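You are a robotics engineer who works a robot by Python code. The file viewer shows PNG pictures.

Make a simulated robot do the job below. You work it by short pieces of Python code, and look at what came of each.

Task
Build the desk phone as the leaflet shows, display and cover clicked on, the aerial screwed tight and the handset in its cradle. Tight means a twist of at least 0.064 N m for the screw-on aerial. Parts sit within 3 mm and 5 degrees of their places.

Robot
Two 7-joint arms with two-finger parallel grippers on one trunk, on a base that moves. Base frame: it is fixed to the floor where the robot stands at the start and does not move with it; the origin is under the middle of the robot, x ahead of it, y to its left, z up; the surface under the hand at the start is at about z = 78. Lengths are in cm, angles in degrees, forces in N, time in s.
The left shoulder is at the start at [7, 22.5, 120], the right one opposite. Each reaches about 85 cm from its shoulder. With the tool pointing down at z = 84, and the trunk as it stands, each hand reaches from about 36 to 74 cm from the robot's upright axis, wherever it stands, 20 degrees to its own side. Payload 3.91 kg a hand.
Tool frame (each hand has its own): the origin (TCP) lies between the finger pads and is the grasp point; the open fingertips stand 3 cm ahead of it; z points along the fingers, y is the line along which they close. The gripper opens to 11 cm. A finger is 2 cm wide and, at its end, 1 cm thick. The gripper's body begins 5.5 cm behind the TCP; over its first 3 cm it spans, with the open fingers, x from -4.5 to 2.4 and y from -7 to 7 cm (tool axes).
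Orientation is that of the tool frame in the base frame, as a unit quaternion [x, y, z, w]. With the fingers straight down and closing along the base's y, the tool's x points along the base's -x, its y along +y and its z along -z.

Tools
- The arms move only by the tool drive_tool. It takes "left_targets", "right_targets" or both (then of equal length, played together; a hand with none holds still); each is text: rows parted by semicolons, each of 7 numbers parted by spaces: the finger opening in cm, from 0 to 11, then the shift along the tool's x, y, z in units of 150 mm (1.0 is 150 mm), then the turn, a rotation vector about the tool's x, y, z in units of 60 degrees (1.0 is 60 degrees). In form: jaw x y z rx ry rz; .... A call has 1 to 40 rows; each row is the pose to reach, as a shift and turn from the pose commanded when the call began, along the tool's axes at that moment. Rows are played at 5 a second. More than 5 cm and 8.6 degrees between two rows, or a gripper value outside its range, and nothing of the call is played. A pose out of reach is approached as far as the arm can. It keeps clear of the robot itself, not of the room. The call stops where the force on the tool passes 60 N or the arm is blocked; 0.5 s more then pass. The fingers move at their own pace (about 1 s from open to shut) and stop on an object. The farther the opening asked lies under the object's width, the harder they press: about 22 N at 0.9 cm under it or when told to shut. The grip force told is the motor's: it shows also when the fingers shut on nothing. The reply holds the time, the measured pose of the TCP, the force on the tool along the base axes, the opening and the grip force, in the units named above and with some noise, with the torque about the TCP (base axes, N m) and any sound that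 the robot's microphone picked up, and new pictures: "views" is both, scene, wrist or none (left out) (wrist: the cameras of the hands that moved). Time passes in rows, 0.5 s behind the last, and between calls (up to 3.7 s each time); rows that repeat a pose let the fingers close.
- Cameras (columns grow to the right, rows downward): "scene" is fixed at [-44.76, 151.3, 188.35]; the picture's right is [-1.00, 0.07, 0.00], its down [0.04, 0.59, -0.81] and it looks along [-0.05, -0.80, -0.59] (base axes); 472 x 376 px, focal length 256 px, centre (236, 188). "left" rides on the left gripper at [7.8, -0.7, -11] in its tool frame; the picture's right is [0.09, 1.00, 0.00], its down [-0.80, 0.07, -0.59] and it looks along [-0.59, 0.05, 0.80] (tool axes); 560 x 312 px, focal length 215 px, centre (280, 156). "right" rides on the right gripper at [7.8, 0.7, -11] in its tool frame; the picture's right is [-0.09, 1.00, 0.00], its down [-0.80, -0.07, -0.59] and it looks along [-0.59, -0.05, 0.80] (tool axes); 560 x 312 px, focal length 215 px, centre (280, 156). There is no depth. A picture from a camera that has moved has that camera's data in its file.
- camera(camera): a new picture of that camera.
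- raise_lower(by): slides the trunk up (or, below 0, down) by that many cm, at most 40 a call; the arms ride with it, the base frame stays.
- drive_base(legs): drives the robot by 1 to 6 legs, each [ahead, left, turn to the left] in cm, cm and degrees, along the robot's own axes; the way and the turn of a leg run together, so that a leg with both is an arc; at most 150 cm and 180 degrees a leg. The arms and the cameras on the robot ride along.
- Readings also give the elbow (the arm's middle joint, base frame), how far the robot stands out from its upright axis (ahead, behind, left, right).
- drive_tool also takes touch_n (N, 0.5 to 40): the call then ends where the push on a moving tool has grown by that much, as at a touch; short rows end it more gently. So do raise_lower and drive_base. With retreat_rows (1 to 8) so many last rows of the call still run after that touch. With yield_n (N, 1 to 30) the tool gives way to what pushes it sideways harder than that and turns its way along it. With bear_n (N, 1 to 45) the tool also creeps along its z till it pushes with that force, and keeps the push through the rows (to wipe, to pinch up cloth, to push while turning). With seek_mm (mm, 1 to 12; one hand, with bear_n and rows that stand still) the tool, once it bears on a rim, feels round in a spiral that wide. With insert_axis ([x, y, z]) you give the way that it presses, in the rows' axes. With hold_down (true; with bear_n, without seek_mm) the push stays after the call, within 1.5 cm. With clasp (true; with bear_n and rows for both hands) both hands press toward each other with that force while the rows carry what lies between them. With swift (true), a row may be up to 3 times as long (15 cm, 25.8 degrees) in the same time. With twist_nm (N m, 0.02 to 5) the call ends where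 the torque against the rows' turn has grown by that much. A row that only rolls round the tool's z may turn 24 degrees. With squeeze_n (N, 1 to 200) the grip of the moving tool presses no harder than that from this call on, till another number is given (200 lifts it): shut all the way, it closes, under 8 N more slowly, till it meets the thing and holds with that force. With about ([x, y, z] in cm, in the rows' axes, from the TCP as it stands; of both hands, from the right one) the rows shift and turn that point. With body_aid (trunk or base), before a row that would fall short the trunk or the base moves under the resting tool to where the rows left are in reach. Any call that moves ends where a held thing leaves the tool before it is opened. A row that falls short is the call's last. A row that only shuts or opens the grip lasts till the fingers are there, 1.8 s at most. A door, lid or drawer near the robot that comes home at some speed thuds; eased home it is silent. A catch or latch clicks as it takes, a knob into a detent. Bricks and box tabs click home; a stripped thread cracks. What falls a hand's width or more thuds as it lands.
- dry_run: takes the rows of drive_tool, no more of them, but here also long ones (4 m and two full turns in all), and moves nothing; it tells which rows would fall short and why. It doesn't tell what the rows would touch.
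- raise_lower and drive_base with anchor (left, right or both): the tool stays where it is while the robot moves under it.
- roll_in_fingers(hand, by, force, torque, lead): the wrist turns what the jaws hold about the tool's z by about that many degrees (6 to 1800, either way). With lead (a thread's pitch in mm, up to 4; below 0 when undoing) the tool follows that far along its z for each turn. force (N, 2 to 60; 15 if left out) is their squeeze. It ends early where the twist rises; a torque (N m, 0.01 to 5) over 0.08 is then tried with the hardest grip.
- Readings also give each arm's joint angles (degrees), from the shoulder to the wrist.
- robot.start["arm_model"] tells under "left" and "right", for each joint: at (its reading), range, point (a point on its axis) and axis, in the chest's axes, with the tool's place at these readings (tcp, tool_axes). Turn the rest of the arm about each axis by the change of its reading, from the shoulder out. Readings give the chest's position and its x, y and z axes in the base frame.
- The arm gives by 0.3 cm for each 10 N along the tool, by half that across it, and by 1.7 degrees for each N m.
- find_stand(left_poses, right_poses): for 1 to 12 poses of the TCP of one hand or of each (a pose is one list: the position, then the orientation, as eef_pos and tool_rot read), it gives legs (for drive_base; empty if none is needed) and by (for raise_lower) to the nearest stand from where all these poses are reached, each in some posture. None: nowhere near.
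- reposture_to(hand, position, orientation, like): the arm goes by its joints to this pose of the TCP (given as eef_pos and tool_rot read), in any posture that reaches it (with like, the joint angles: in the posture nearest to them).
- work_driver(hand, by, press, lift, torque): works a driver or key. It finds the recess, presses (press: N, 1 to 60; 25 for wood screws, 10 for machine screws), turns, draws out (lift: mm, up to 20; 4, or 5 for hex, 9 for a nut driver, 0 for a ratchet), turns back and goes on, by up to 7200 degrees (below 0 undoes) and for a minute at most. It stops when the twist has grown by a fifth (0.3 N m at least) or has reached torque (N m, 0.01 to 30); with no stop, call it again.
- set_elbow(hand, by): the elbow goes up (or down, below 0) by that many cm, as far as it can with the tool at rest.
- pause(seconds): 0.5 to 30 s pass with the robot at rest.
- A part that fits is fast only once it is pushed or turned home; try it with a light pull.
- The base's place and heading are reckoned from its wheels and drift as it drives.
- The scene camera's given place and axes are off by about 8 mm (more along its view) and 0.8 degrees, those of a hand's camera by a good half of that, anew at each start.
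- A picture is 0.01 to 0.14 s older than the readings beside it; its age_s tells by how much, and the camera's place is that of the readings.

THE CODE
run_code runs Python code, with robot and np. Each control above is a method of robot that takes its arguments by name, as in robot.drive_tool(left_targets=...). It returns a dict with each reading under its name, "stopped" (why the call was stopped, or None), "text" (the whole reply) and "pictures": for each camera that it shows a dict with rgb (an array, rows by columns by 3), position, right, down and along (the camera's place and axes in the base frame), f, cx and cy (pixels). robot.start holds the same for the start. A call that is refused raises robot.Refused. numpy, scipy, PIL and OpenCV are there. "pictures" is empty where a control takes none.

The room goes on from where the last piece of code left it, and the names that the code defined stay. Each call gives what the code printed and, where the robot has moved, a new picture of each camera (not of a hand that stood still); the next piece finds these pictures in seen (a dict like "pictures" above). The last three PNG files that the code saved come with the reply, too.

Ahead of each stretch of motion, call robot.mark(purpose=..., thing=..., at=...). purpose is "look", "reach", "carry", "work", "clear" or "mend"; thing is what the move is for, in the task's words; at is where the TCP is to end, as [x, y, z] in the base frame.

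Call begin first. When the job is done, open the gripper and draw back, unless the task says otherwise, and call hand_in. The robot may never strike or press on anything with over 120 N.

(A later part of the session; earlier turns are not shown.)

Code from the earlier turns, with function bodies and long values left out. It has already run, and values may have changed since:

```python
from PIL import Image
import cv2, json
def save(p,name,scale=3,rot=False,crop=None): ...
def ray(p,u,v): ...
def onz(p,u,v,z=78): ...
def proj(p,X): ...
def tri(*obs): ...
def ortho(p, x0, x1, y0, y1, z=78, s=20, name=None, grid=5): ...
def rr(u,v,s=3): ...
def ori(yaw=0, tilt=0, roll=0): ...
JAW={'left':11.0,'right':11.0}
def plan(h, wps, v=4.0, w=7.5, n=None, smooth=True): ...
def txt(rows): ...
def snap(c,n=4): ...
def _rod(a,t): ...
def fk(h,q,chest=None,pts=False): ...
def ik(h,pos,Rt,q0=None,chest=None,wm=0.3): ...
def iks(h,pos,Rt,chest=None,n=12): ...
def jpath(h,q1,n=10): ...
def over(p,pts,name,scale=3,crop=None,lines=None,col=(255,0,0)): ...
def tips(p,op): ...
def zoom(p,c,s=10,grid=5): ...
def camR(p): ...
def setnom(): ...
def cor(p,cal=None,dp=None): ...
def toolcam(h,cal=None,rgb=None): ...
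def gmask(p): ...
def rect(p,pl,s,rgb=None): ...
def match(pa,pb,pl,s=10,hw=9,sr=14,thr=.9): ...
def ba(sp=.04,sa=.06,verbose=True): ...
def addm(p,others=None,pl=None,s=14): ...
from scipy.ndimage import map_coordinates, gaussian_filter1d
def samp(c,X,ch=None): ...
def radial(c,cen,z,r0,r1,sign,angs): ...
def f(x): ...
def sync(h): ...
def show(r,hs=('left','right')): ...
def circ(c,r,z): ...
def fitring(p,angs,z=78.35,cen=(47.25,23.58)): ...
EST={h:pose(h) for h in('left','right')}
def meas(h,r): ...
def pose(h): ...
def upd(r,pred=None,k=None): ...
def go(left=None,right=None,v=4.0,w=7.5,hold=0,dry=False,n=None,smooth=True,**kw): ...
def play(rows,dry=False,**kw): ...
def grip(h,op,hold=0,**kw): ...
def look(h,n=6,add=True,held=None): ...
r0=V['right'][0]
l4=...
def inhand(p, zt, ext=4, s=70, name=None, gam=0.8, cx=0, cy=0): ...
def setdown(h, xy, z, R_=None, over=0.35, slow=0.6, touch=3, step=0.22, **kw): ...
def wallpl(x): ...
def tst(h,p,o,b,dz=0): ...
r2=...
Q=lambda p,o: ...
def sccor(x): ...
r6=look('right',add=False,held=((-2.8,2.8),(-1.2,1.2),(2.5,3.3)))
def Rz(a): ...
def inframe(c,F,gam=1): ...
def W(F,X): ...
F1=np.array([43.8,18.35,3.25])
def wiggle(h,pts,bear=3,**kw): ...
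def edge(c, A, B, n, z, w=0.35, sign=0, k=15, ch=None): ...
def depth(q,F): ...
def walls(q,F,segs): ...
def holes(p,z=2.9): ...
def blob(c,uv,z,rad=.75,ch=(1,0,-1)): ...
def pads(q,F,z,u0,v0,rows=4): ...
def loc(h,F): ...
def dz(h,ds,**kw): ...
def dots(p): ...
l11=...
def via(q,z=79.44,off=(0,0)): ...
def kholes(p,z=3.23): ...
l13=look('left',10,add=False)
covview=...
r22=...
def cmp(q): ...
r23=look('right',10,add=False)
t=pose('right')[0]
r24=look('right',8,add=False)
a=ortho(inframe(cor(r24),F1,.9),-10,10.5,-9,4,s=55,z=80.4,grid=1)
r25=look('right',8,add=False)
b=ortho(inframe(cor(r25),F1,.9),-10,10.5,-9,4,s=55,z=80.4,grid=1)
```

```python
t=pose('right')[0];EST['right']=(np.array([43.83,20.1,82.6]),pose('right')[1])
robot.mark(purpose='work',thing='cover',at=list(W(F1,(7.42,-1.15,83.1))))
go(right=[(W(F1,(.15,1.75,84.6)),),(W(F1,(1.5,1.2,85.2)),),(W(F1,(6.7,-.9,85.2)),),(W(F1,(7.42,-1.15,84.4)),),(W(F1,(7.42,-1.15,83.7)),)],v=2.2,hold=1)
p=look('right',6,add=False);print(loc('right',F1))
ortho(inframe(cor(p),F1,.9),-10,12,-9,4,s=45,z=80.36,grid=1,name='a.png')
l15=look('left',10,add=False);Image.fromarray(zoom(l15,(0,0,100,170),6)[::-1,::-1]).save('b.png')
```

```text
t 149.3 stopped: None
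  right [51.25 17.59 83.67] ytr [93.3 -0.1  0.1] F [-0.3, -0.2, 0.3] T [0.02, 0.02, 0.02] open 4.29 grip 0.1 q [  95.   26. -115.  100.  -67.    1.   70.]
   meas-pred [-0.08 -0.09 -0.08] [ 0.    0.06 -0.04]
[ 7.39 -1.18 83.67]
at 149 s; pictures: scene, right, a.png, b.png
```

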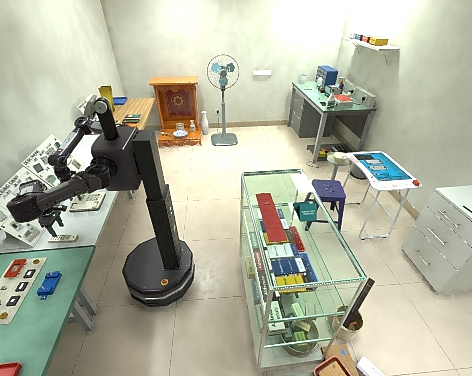

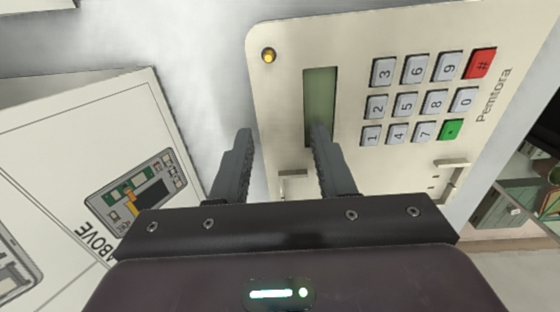

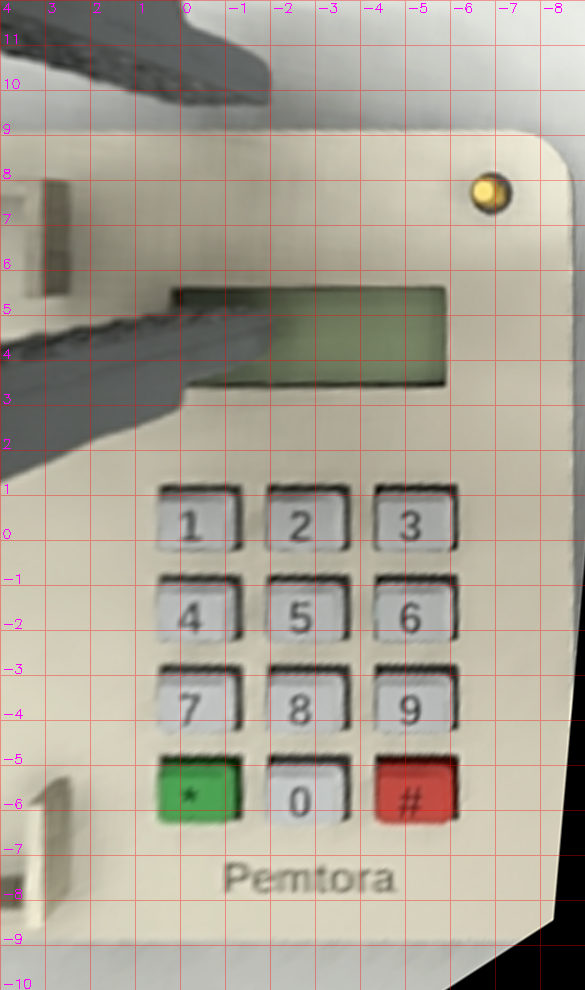

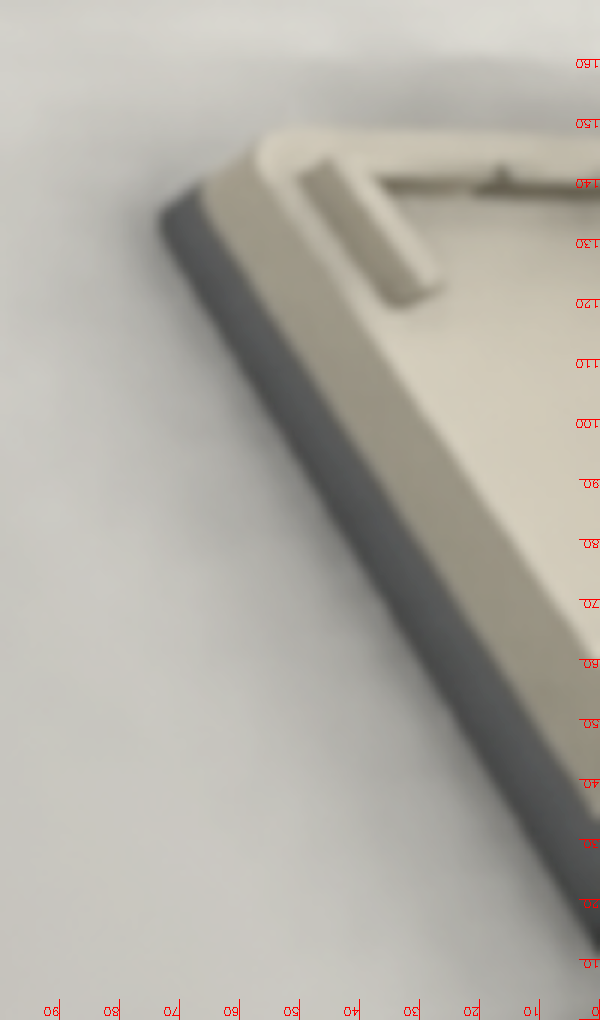

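```python
go(right=[(W(F1,(7.36,-1.18,83.07)),ori(93.3))],v=.25,smooth=False,n=3,touch_n=3)
grip('right',0)
pA=look('right',6,add=False);lA=look('left',6,add=False)
r=dz('right',[-.15,-.3,-.4,-.4,-.4],touch_n=6)
pB=look('right',6,add=False);lB=look('left',6,add=False)
Image.fromarray(np.hstack([zoom(l,(0,0,100,170),5)[::-1,::-1] for l in(lA,lB)])).save('b.png')
Image.fromarray(np.hstack([ortho(covview(p),-10,10,-9,5,s=46,z=-2.7,grid=1) for p in(pA,pB)])).save('a.png')
for l in(lA,lB):
    c=inframe(cor(l),F1);zs=np.linspace(77.3,81.3,201);X=np.stack(np.broadcast_arrays(np.linspace(1,7,20)[:,None],8.4,zs[None]),-1)
    g=np.gradient(gaussian_filter1d(samp(c,X).mean(0),2));print(zs[g[:70].argmin()],zs[70+g[70:130].argmax()],zs[130+g[130:].argmax()])
```

```text
t 150.4 stopped: None
  right [51.24 17.6  83.09] ytr [93.3 -0.   0. ] F [-0.3, -0.3, 1.1] T [0.02, -0.04, 0.0] open 4.29 grip 0.1 q [  94.   26. -115.   99.  -66.    0.   70.]
   meas-pred [0.07 0.02 0.06] [-0.04  0.03  0.03]
t 151.4 stopped: None
  right [51.26 17.59 83.1 ] ytr [93.3 -0.   0. ] F [0.4, -0.2, -0.4] T [0.02, -0.06, -0.01] open 3.41 grip 22.0 q [  94.   26. -115.   99.  -66.    0.   70.]
  > right_mean force: [0.17, 0.17, 0.07]
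   meas-pred [ 0.05 -0.03  0.03] [-0.06  0.07 -0.04]
t 152.6 stopped: None
  right [51.28 17.61 83.42] ytr [93.3 -0.1 -0.1] F [-0.7, 0.1, -4.4] T [0.01, -0.26, 0.05] open 3.4 grip 21.9 q [  95.   26. -115.  100.  -67.   -0.   70.]
  > right_mean force: [0.06, -0.27, -3.99]
   meas-pred [ 0.06  0.07 -0.23] [-0.06 -0.3   0.  ]
78.08 79.11999999999999 80.34
78.17999999999999 79.25999999999999 80.46
at 153 s; pictures: scene, right, b.png, a.png
```

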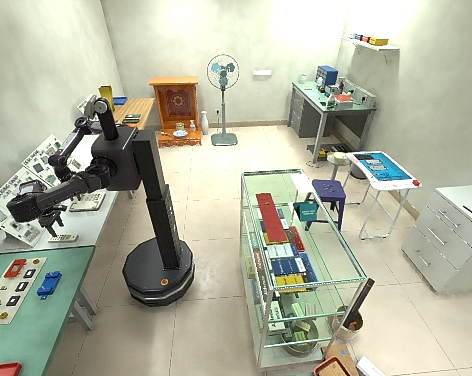

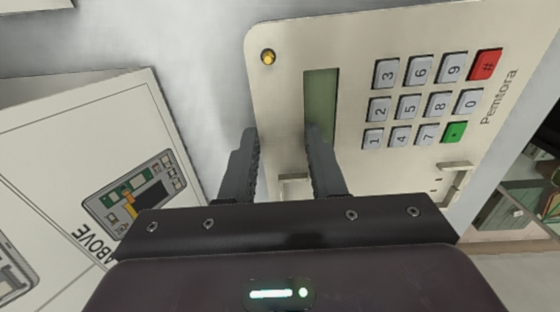

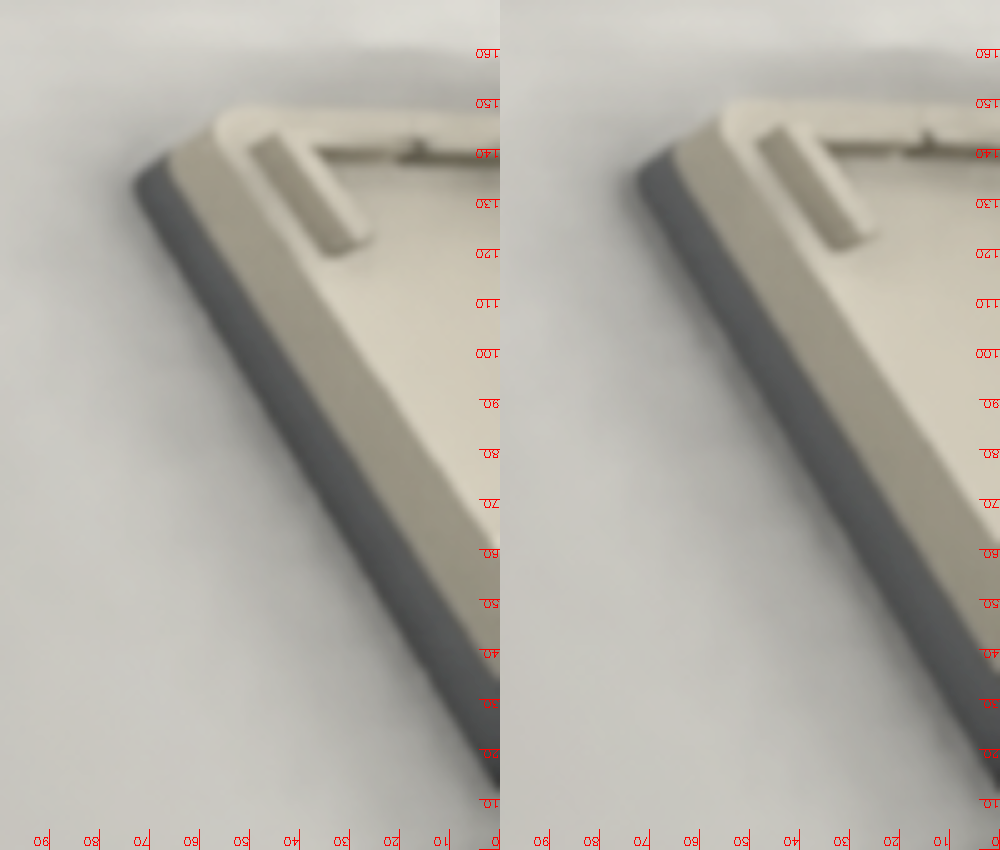

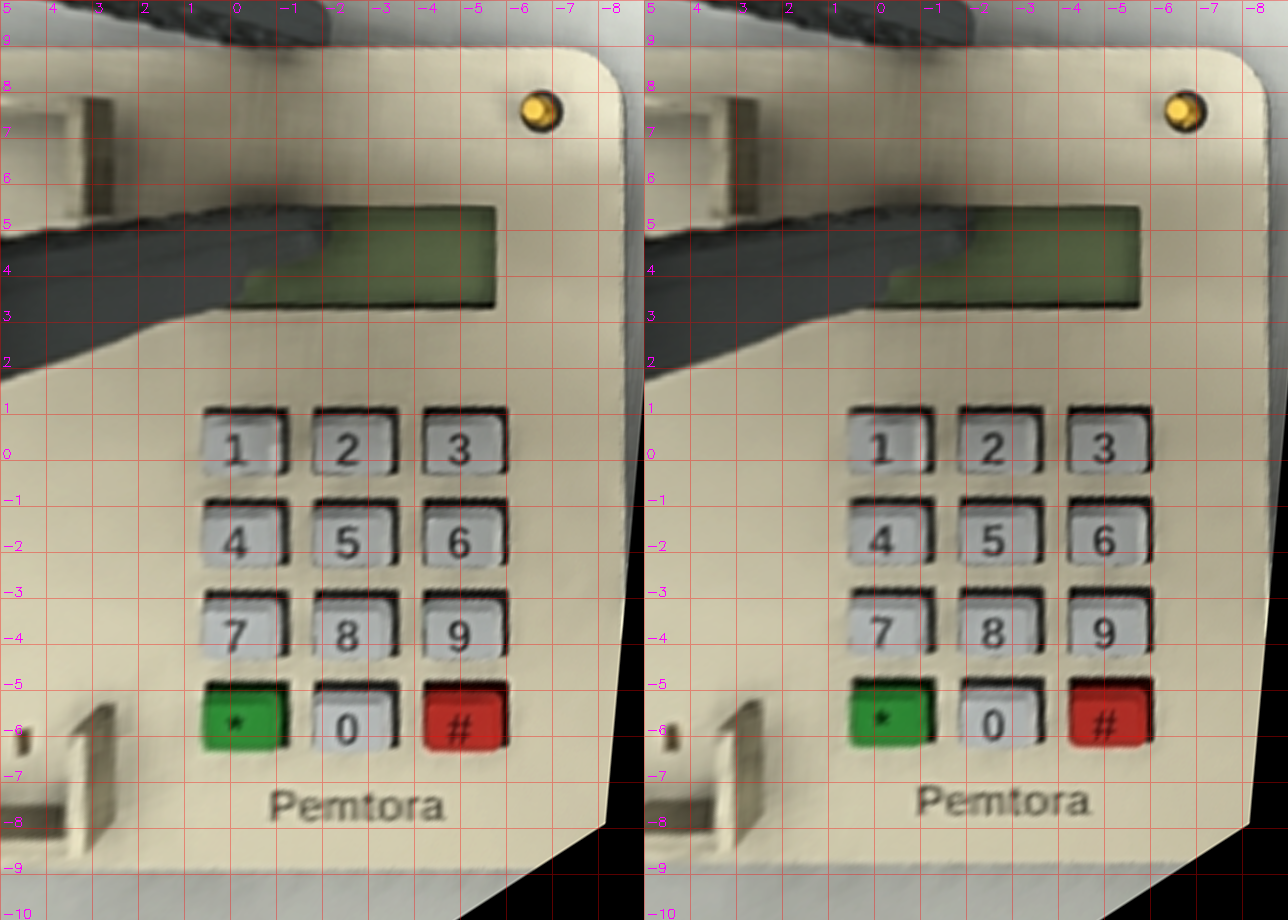

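```python
dz('right',[.14,.28,.4]);EST['right']=(np.array([51.26,17.59,83.1]),pose('right')[1])
robot.mark(purpose='clear',thing='cover',at=[51.2,17.6,87])
grip('right',4.2)
r26=look('right',8,add=False);c=inframe(cor(r26),F1);print('stud',blob(c,(7.72,-6.85),81.2,rad=.36,ch=(1,0,-1)))
print(tri((cor(r6),*rr(468,700)),(cor(l11),*rr(212,133))),tri((cor(r6),*rr(563,763)),(cor(l11),*rr(385,362))))
def side(p,xy,z0=77.5,z1=88,s=80,w=1.5,gam=.6):
    c=cor(p);d=np.r_[np.array(xy)-c['position'][:2],0];d/=np.linalg.norm(d);e=np.array([d[1],-d[0],0])
    im=rect(c,(np.r_[xy,z1]-e*w,e,np.array([0,0,-1.]),2*w,z1-z0),s);im=(255*(im/255.)**gam).astype(np.uint8)
    for z in range(int(np.ceil(z0)),int(z1)+1): cv2.line(im,(0,int((z1-z)*s)),(25,int((z1-z)*s)),(255,0,0));cv2.putText(im,str(z),(0,int((z1-z)*s)-2),0,.45,(255,0,255))
    cv2.line(im,(int(w*s),0),(int(w*s),im.shape[0]),(255,0,0));return im
AE=(34.62,-3.05)
Image.fromarray(np.hstack([side(p,xy) for p,xy in((r6,AE),(l11,(34.75,-3.2)),(l13,(34.75,-3.2)),(r2,(34.3,-3.35)),(r0,(34.3,-3.35)),(l4,(34.3,-3.35)))])).save('a.png')
for yw in(93,180):
    go(right=[((51.2,17.6,87),),((37,0,92),ori(yw)),((34.6,-3,91.5),),((34.6,-3,83),)],dry=True)
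```

```text
t 153.4 stopped: None
  right [51.28 17.6  83.04] ytr [93.3 -0.1  0.2] F [-1.2, -1.4, 3.0] T [-0.04, 0.26, -0.03] open 3.4 grip 22.4 q [  94.   26. -115.   99.  -67.    1.   70.]
   meas-pred [ 0.01 -0.01  0.07] [-0.07  0.63  0.02]
t 154.2 stopped: None
  right [51.26 17.64 83.11] ytr [93.3 -0.1  0.2] F [0.7, -0.2, 2.0] T [-0.04, 0.05, 0.0] open 4.18 grip 0.1 q [  94.   26. -115.   99.  -67.    0.   70.]
  > right_mean force: [0.18, -0.7, 1.51]
   meas-pred [-0.    0.13  0.02] [-0.08 -0.02 -0.05]
stud [ 7.69 -7.07]
(array([34.66, -3.28, 86.55]), [array([0.6, 0.3]), array([ 0.3, -0.6])]) (array([34.64, -3.28, 78.12]), [array([-0.6, -0.2]), array([-0.4,  0.6])])
12 rows: every row is in reach
18 rows: every row is in reach
at 154 s; pictures: scene, right, a.png
```

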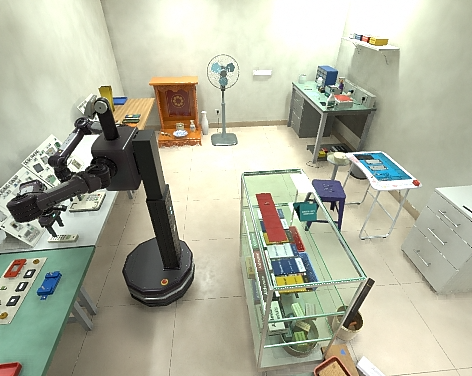

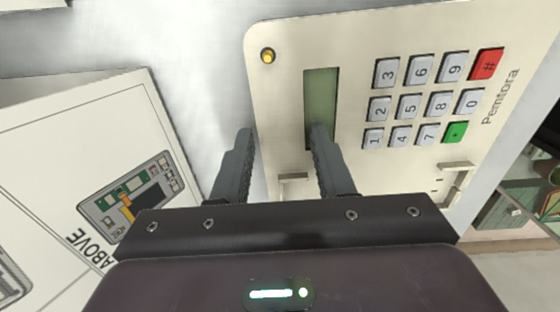

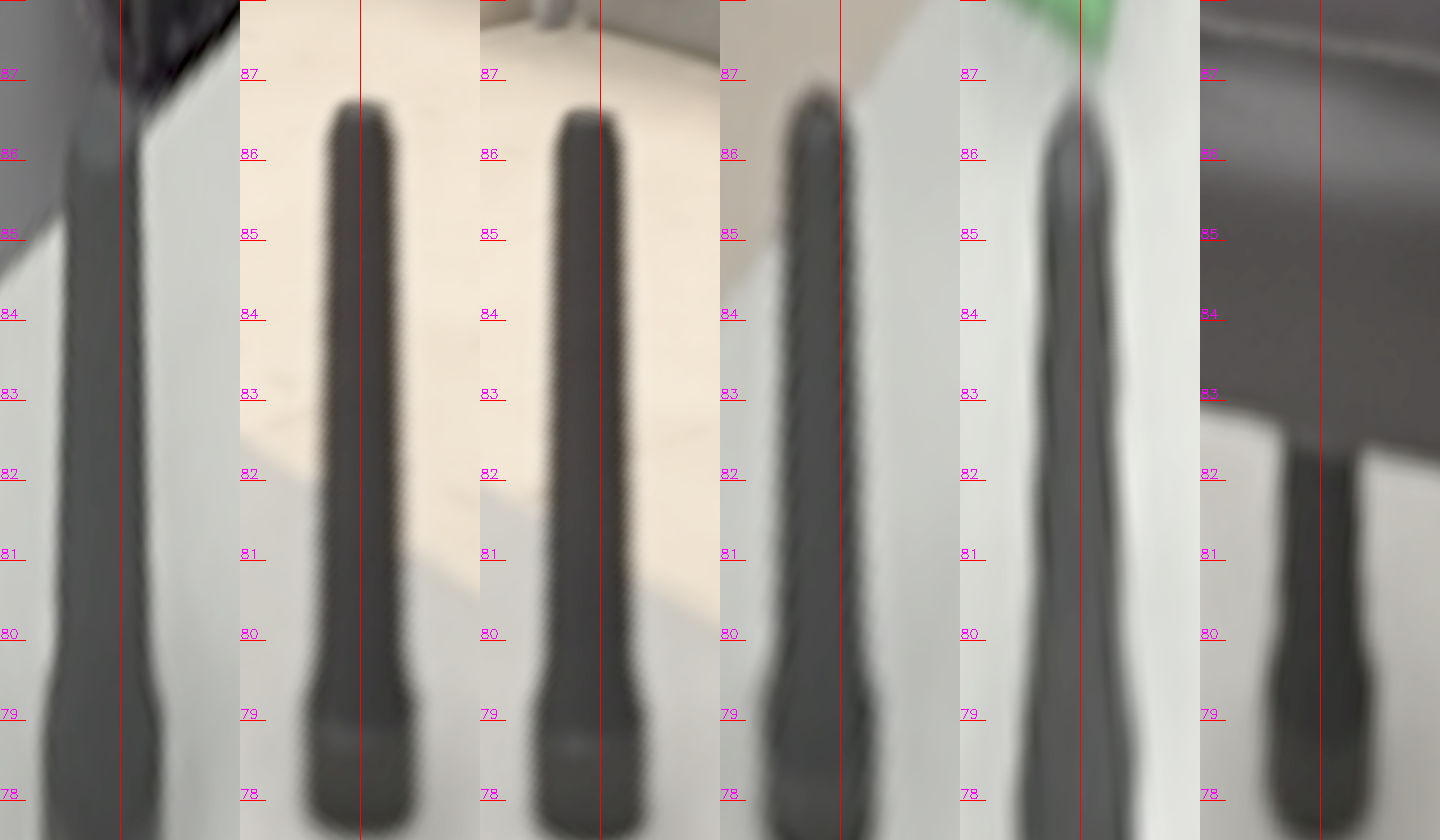

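```python
t=pose('right')[0]
a=dict(right=[(t+[0,0,2.6],),((49,15.5,87),),((36,5,87),ori(91)),((34.7,1,86),ori(90)),((34.65,-3.28,84.5),),((34.65,-3.28,83.6),)],v=3,hold=1)
if go(**a,dry=True):
    robot.mark(purpose='reach',thing='aerial',at=[34.65,-3.28,81.55])
    go(**a)
    r27=look('right',8,add=False);save(r27,'a.png',3,True)
    a=ortho(cor(r27),32.5,36.8,-5.3,0,s=140,z=78,grid=.5)
    Image.fromarray(a).save('b.png')
```

```text
14 rows: every row is in reach
t 157.8 stopped: None
  right [34.64 -3.24 83.55] ytr [90.   0.1  0. ] F [-0.4, 0.4, 0.1] T [0.01, 0.02, -0.01] open 4.18 grip 0.1 q [  98.   84. -124.  134.  -70.  -17.   47.]
   meas-pred [-0.02  0.11 -0.13] [0.22 0.07 0.06]
at 158 s; pictures: scene, right, a.png, b.png
```

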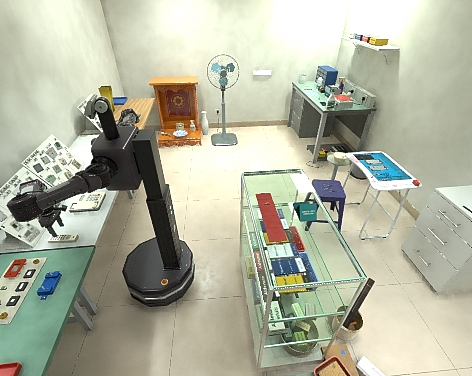

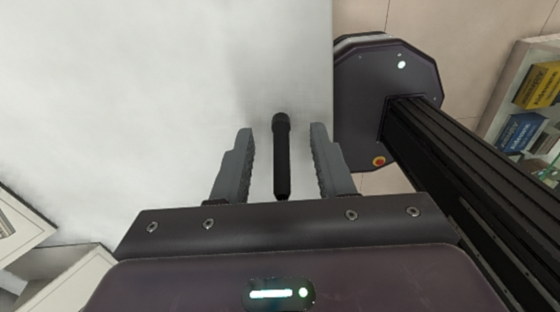

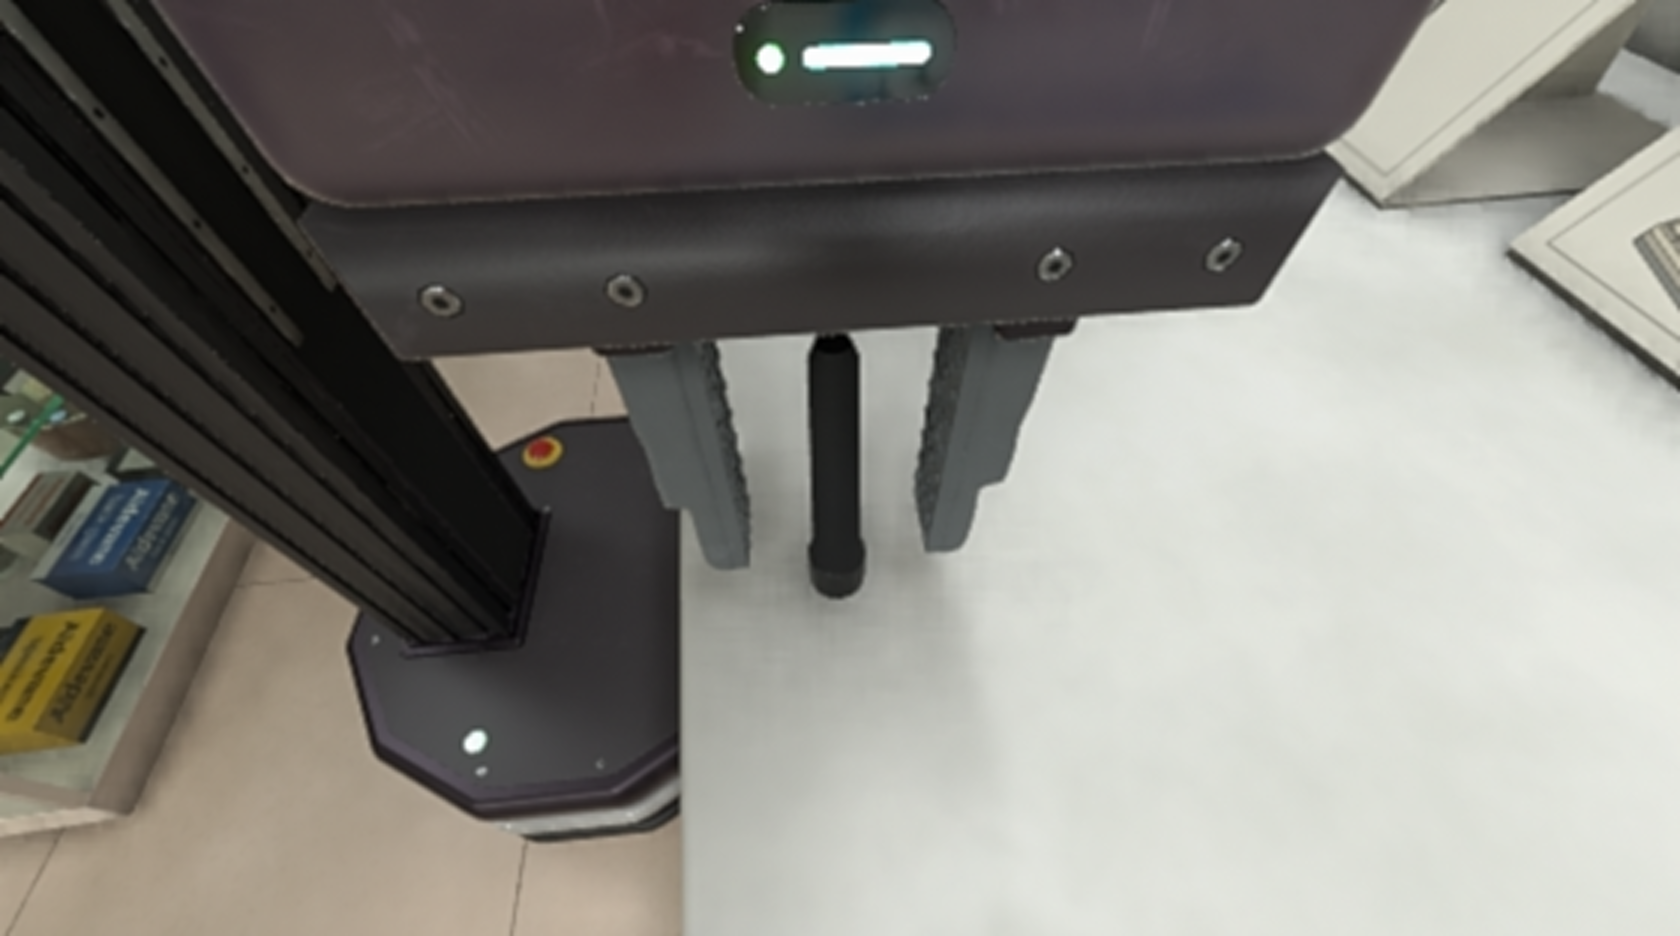

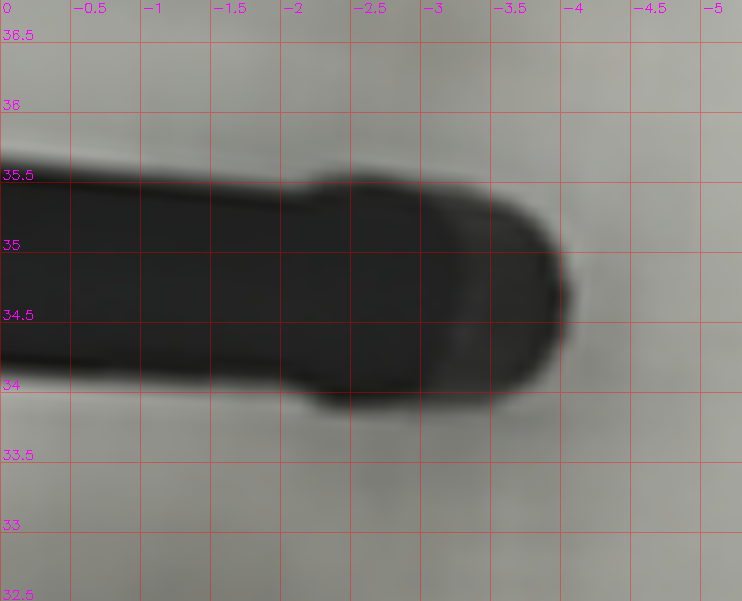

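```python
print(pose('right'),pose('left'),JAW)
```

```text
(array([34.64, -3.24, 83.55]), Rotation.from_matrix(array([[ 0., -1., -0.],
                            [-1., -0.,  0.],
                            [-0.,  0., -1.]]))) (array([45.21, 49.83, 87.97]), Rotation.from_matrix(array([[-1., -0., -0.],
                            [-0.,  1., -0.],
                            [ 0., -0., -1.]]))) {'left': np.float64(6.5), 'right': np.float64(4.2)}
at 158 s; pictures: none, as the robot has not moved
```

```python
r28=look('right',6,add=False)
save(r28,'a.png',3,True)
sc=snap('scene',4); save(sc,'b.png',3)
l16=look('left',6,add=False); save(l16,'c.png',3,True)
```

```text
at 158 s; pictures: a.png, b.png, c.png
```

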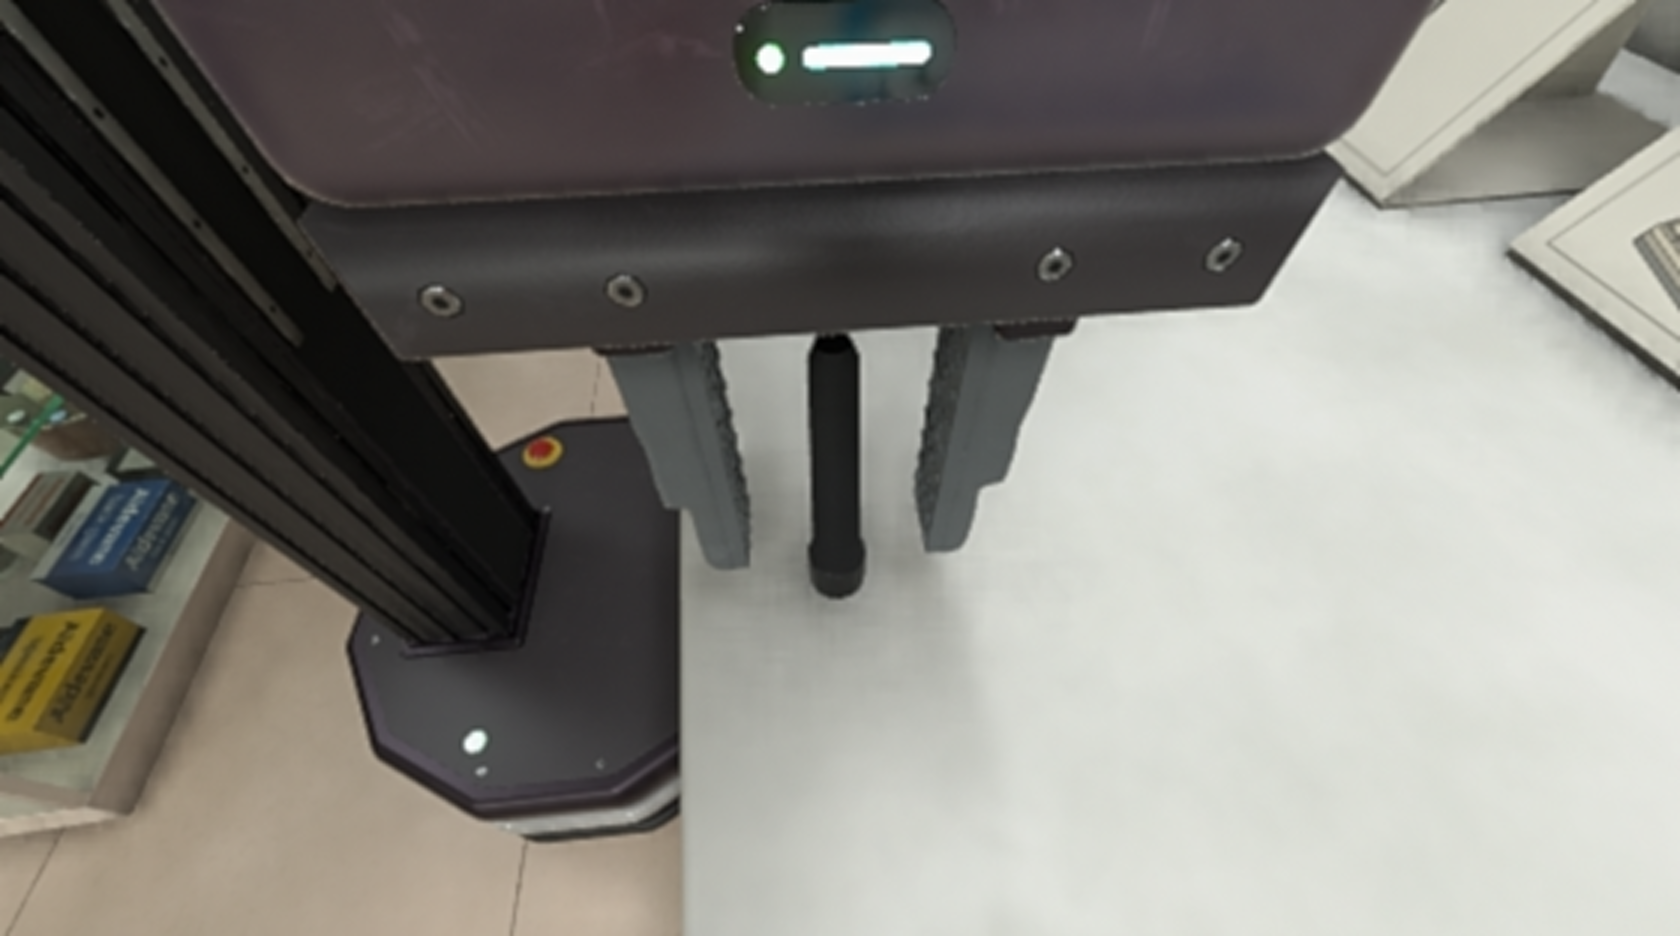

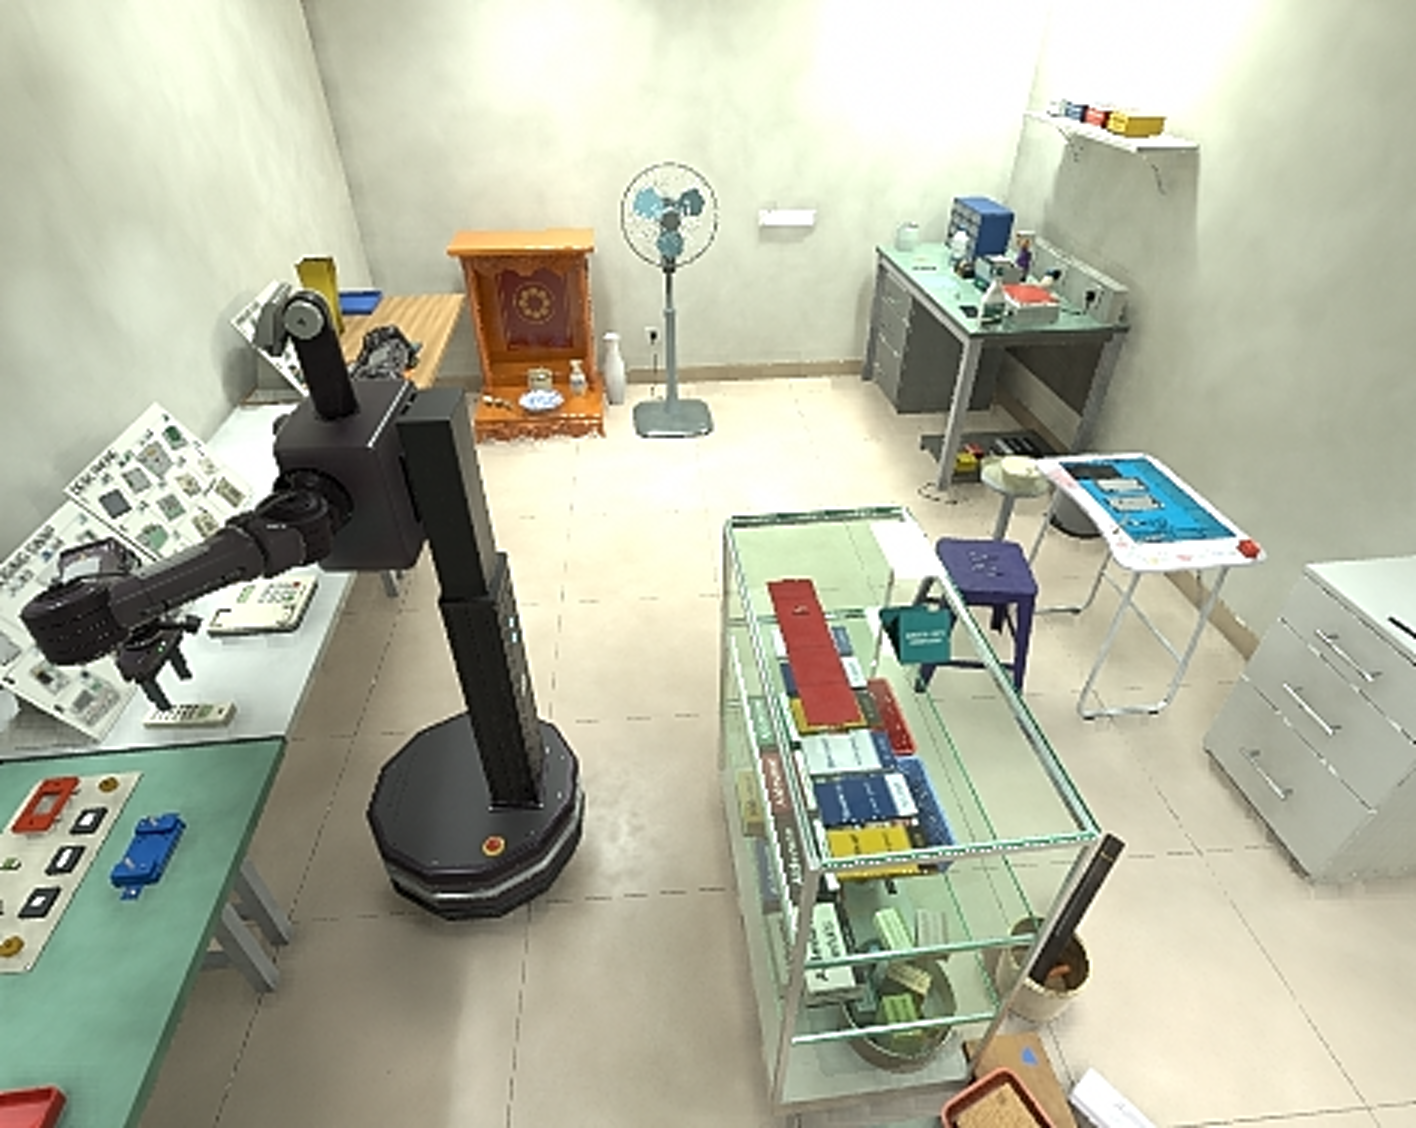

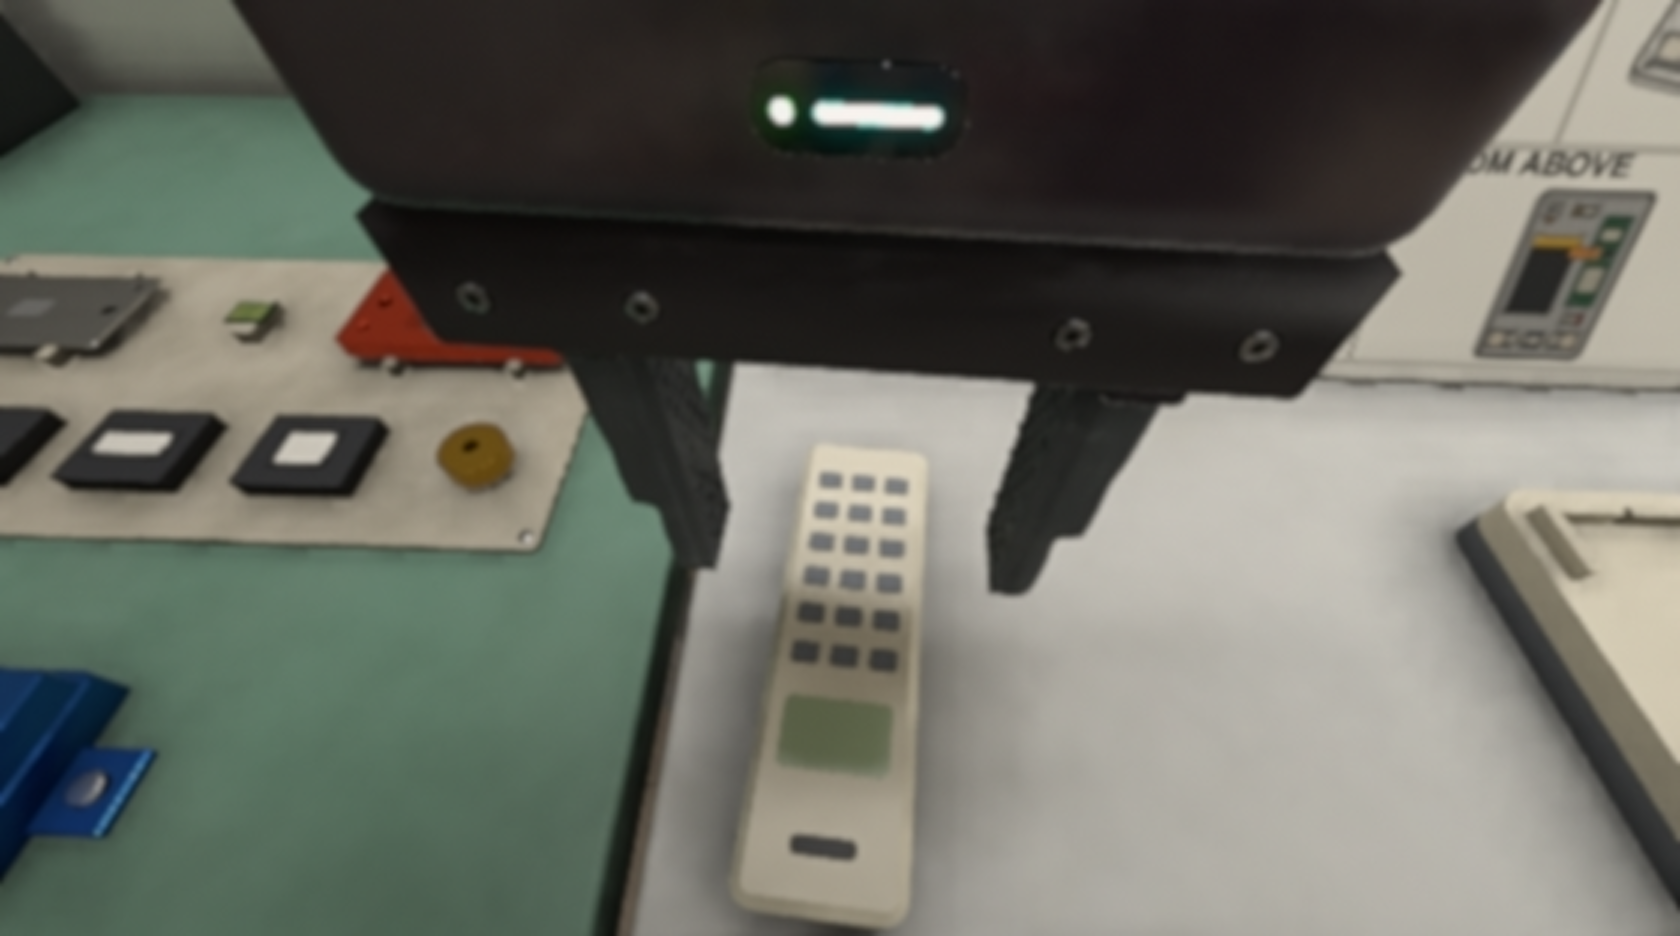

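```python
robot.mark(purpose='reach',thing='aerial',at=[34.67,-3.31,81.55])
r=go(right=[([34.67,-3.31,81.55],ori(90),2.8)],v=.7,hold=1,touch_n=4)
r29=look('right',8,add=False)
save(r29,'a.png',3,True)
inhand(r29,3.55,2,200,name='b.png',gam=.5)
inhand(r29,2.4,2,200,name='c.png',gam=.5)
```

```text
t 159.2 stopped: None
  right [34.63 -3.33 81.55] ytr [90.  -0.  -0.1] F [-0.5, 0.2, -0.2] T [-0.03, -0.02, 0.0] open 2.89 grip 0.1 q [  95.   82. -125.  132.  -66.  -20.   46.]
   meas-pred [-0.1  -0.06 -0.01] [-0.06 -0.24  0.02]
at 159 s; pictures: scene, right, a.png, b.png, c.png
```

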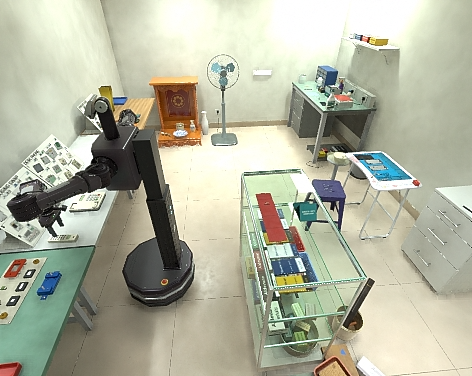

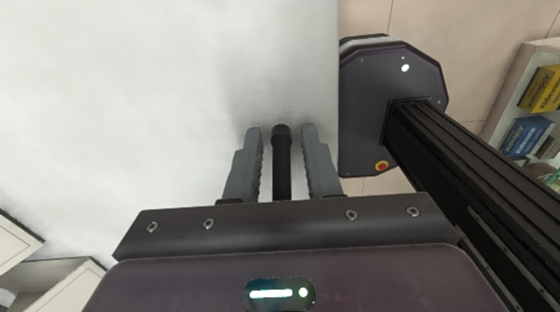

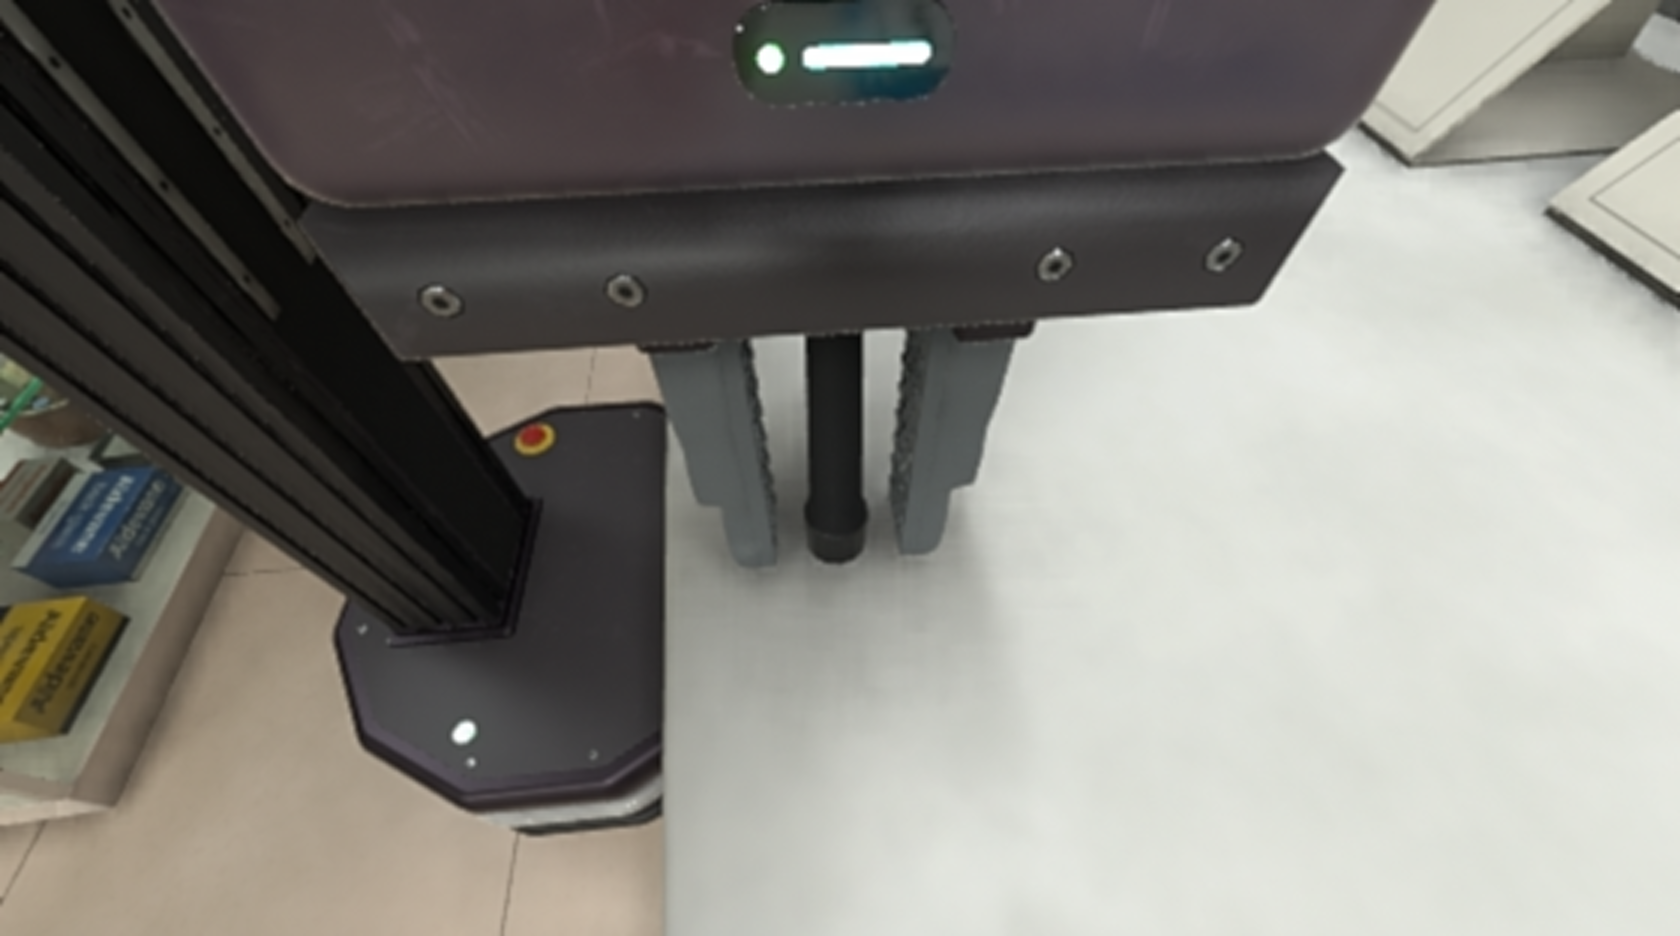

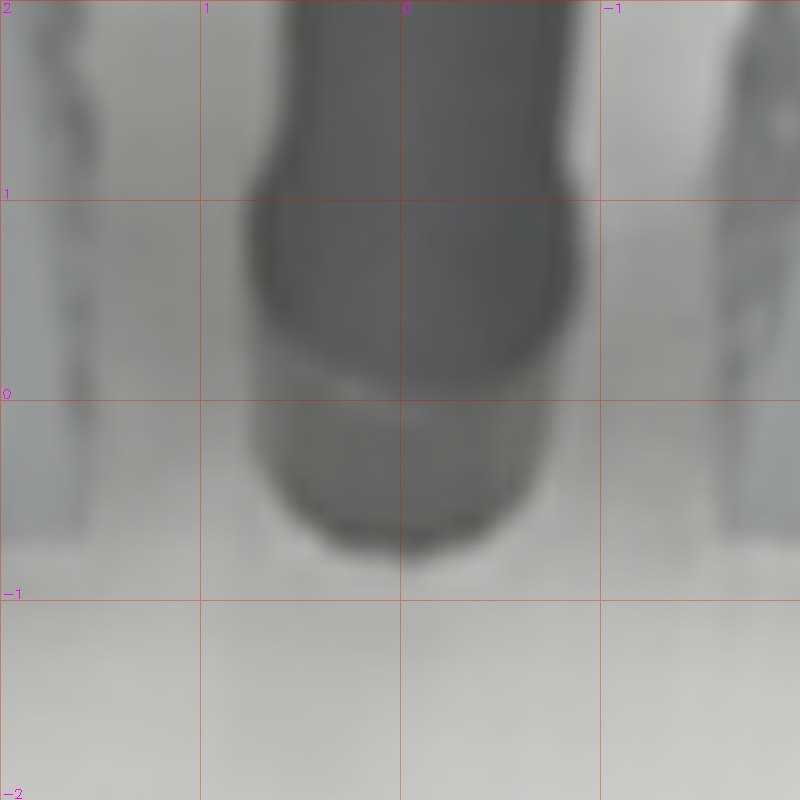

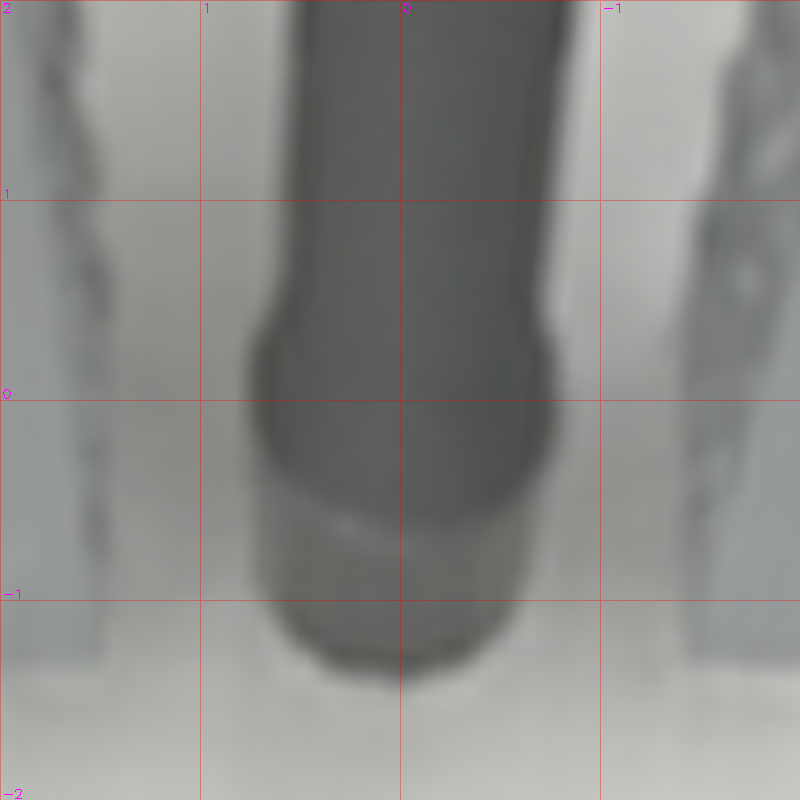

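```python
r=grip('right',0,squeeze_n=14)
r30=look('right',8,add=False)
inhand(r30,3.55,2,200,name='b.png',gam=.5)
save(r30,'a.png',3,True)
print([j['range'] for j in robot.start['arm_model']['right']['joints']] if 'joints' in robot.start['arm_model']['right'] else robot.start['arm_model']['right'])
st=W(F1,(7.69,-7.05));print(st)
for yw in (93,135,180):
    go(right=[([34.67,-3.31,84.0],ori(90),None),([37,-1,87.2],ori(90+(yw-90)*.15),None),([st[0],st[1],86.5],ori(yw),None)],v=3,dry=True)
```

```text
t 160.6 stopped: None
  right [34.66 -3.32 81.55] ytr [90.   0.  -0.1] F [1.0, -0.1, -0.4] T [-0.03, -0.03, 0.0] open 1.5 grip 13.7 q [  95.   82. -125.  132.  -66.  -19.   46.]
  > right_mean force: [-0.1, 0.06, -0.16]
   meas-pred [0.09 0.03 0.02] [0.07 0.06 0.07]
{'at': [-15.54, 139.34, 38.69, 124.38, -68.23, 44.8, 157.64], 'range': [[-66.0, 170.0], [-23.0, 147.0], [-147.0, 147.0], [2.0, 144.0], [-84.0, 84.0], [-115.0, 115.0], [-172.0, 172.0]], 'point': [[6.53, -15.44, 0.05], [6.53, -22.44, 0.06], [8.33, -28.3, 6.64], [14.26, -41.03, 22.39], [32.57, -19.93, 16.42], [37.5, -21.95, 11.13], [37.54, -21.95, 5.63]], 'axis': [[0.0, -1.0, 0.0005], [-0.9645, 0.0001, 0.2641], [0.2003, -0.6512, 0.732], [-0.4687, 0.5924, 0.6553], [0.6511, -0.2697, 0.7095], [0.3806, 0.9247, 0.0021], [0.0071, -0.0006, -1.0]], 'slides': [False, False, False, False, False, False, False], 'tcp': [37.63, -21.96, -7.87], 'tool_axes': [[-1.0, 0.0002, -0.0071], [0.0002, 1.0, -0.0006], [0.0071, -0.0006, -1.0]]}
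[51.88 11.75]
11 rows: every row is in reach
11 rows: every row is in reach
15 rows: every row is in reach
at 161 s; pictures: scene, right, b.png, a.png
```

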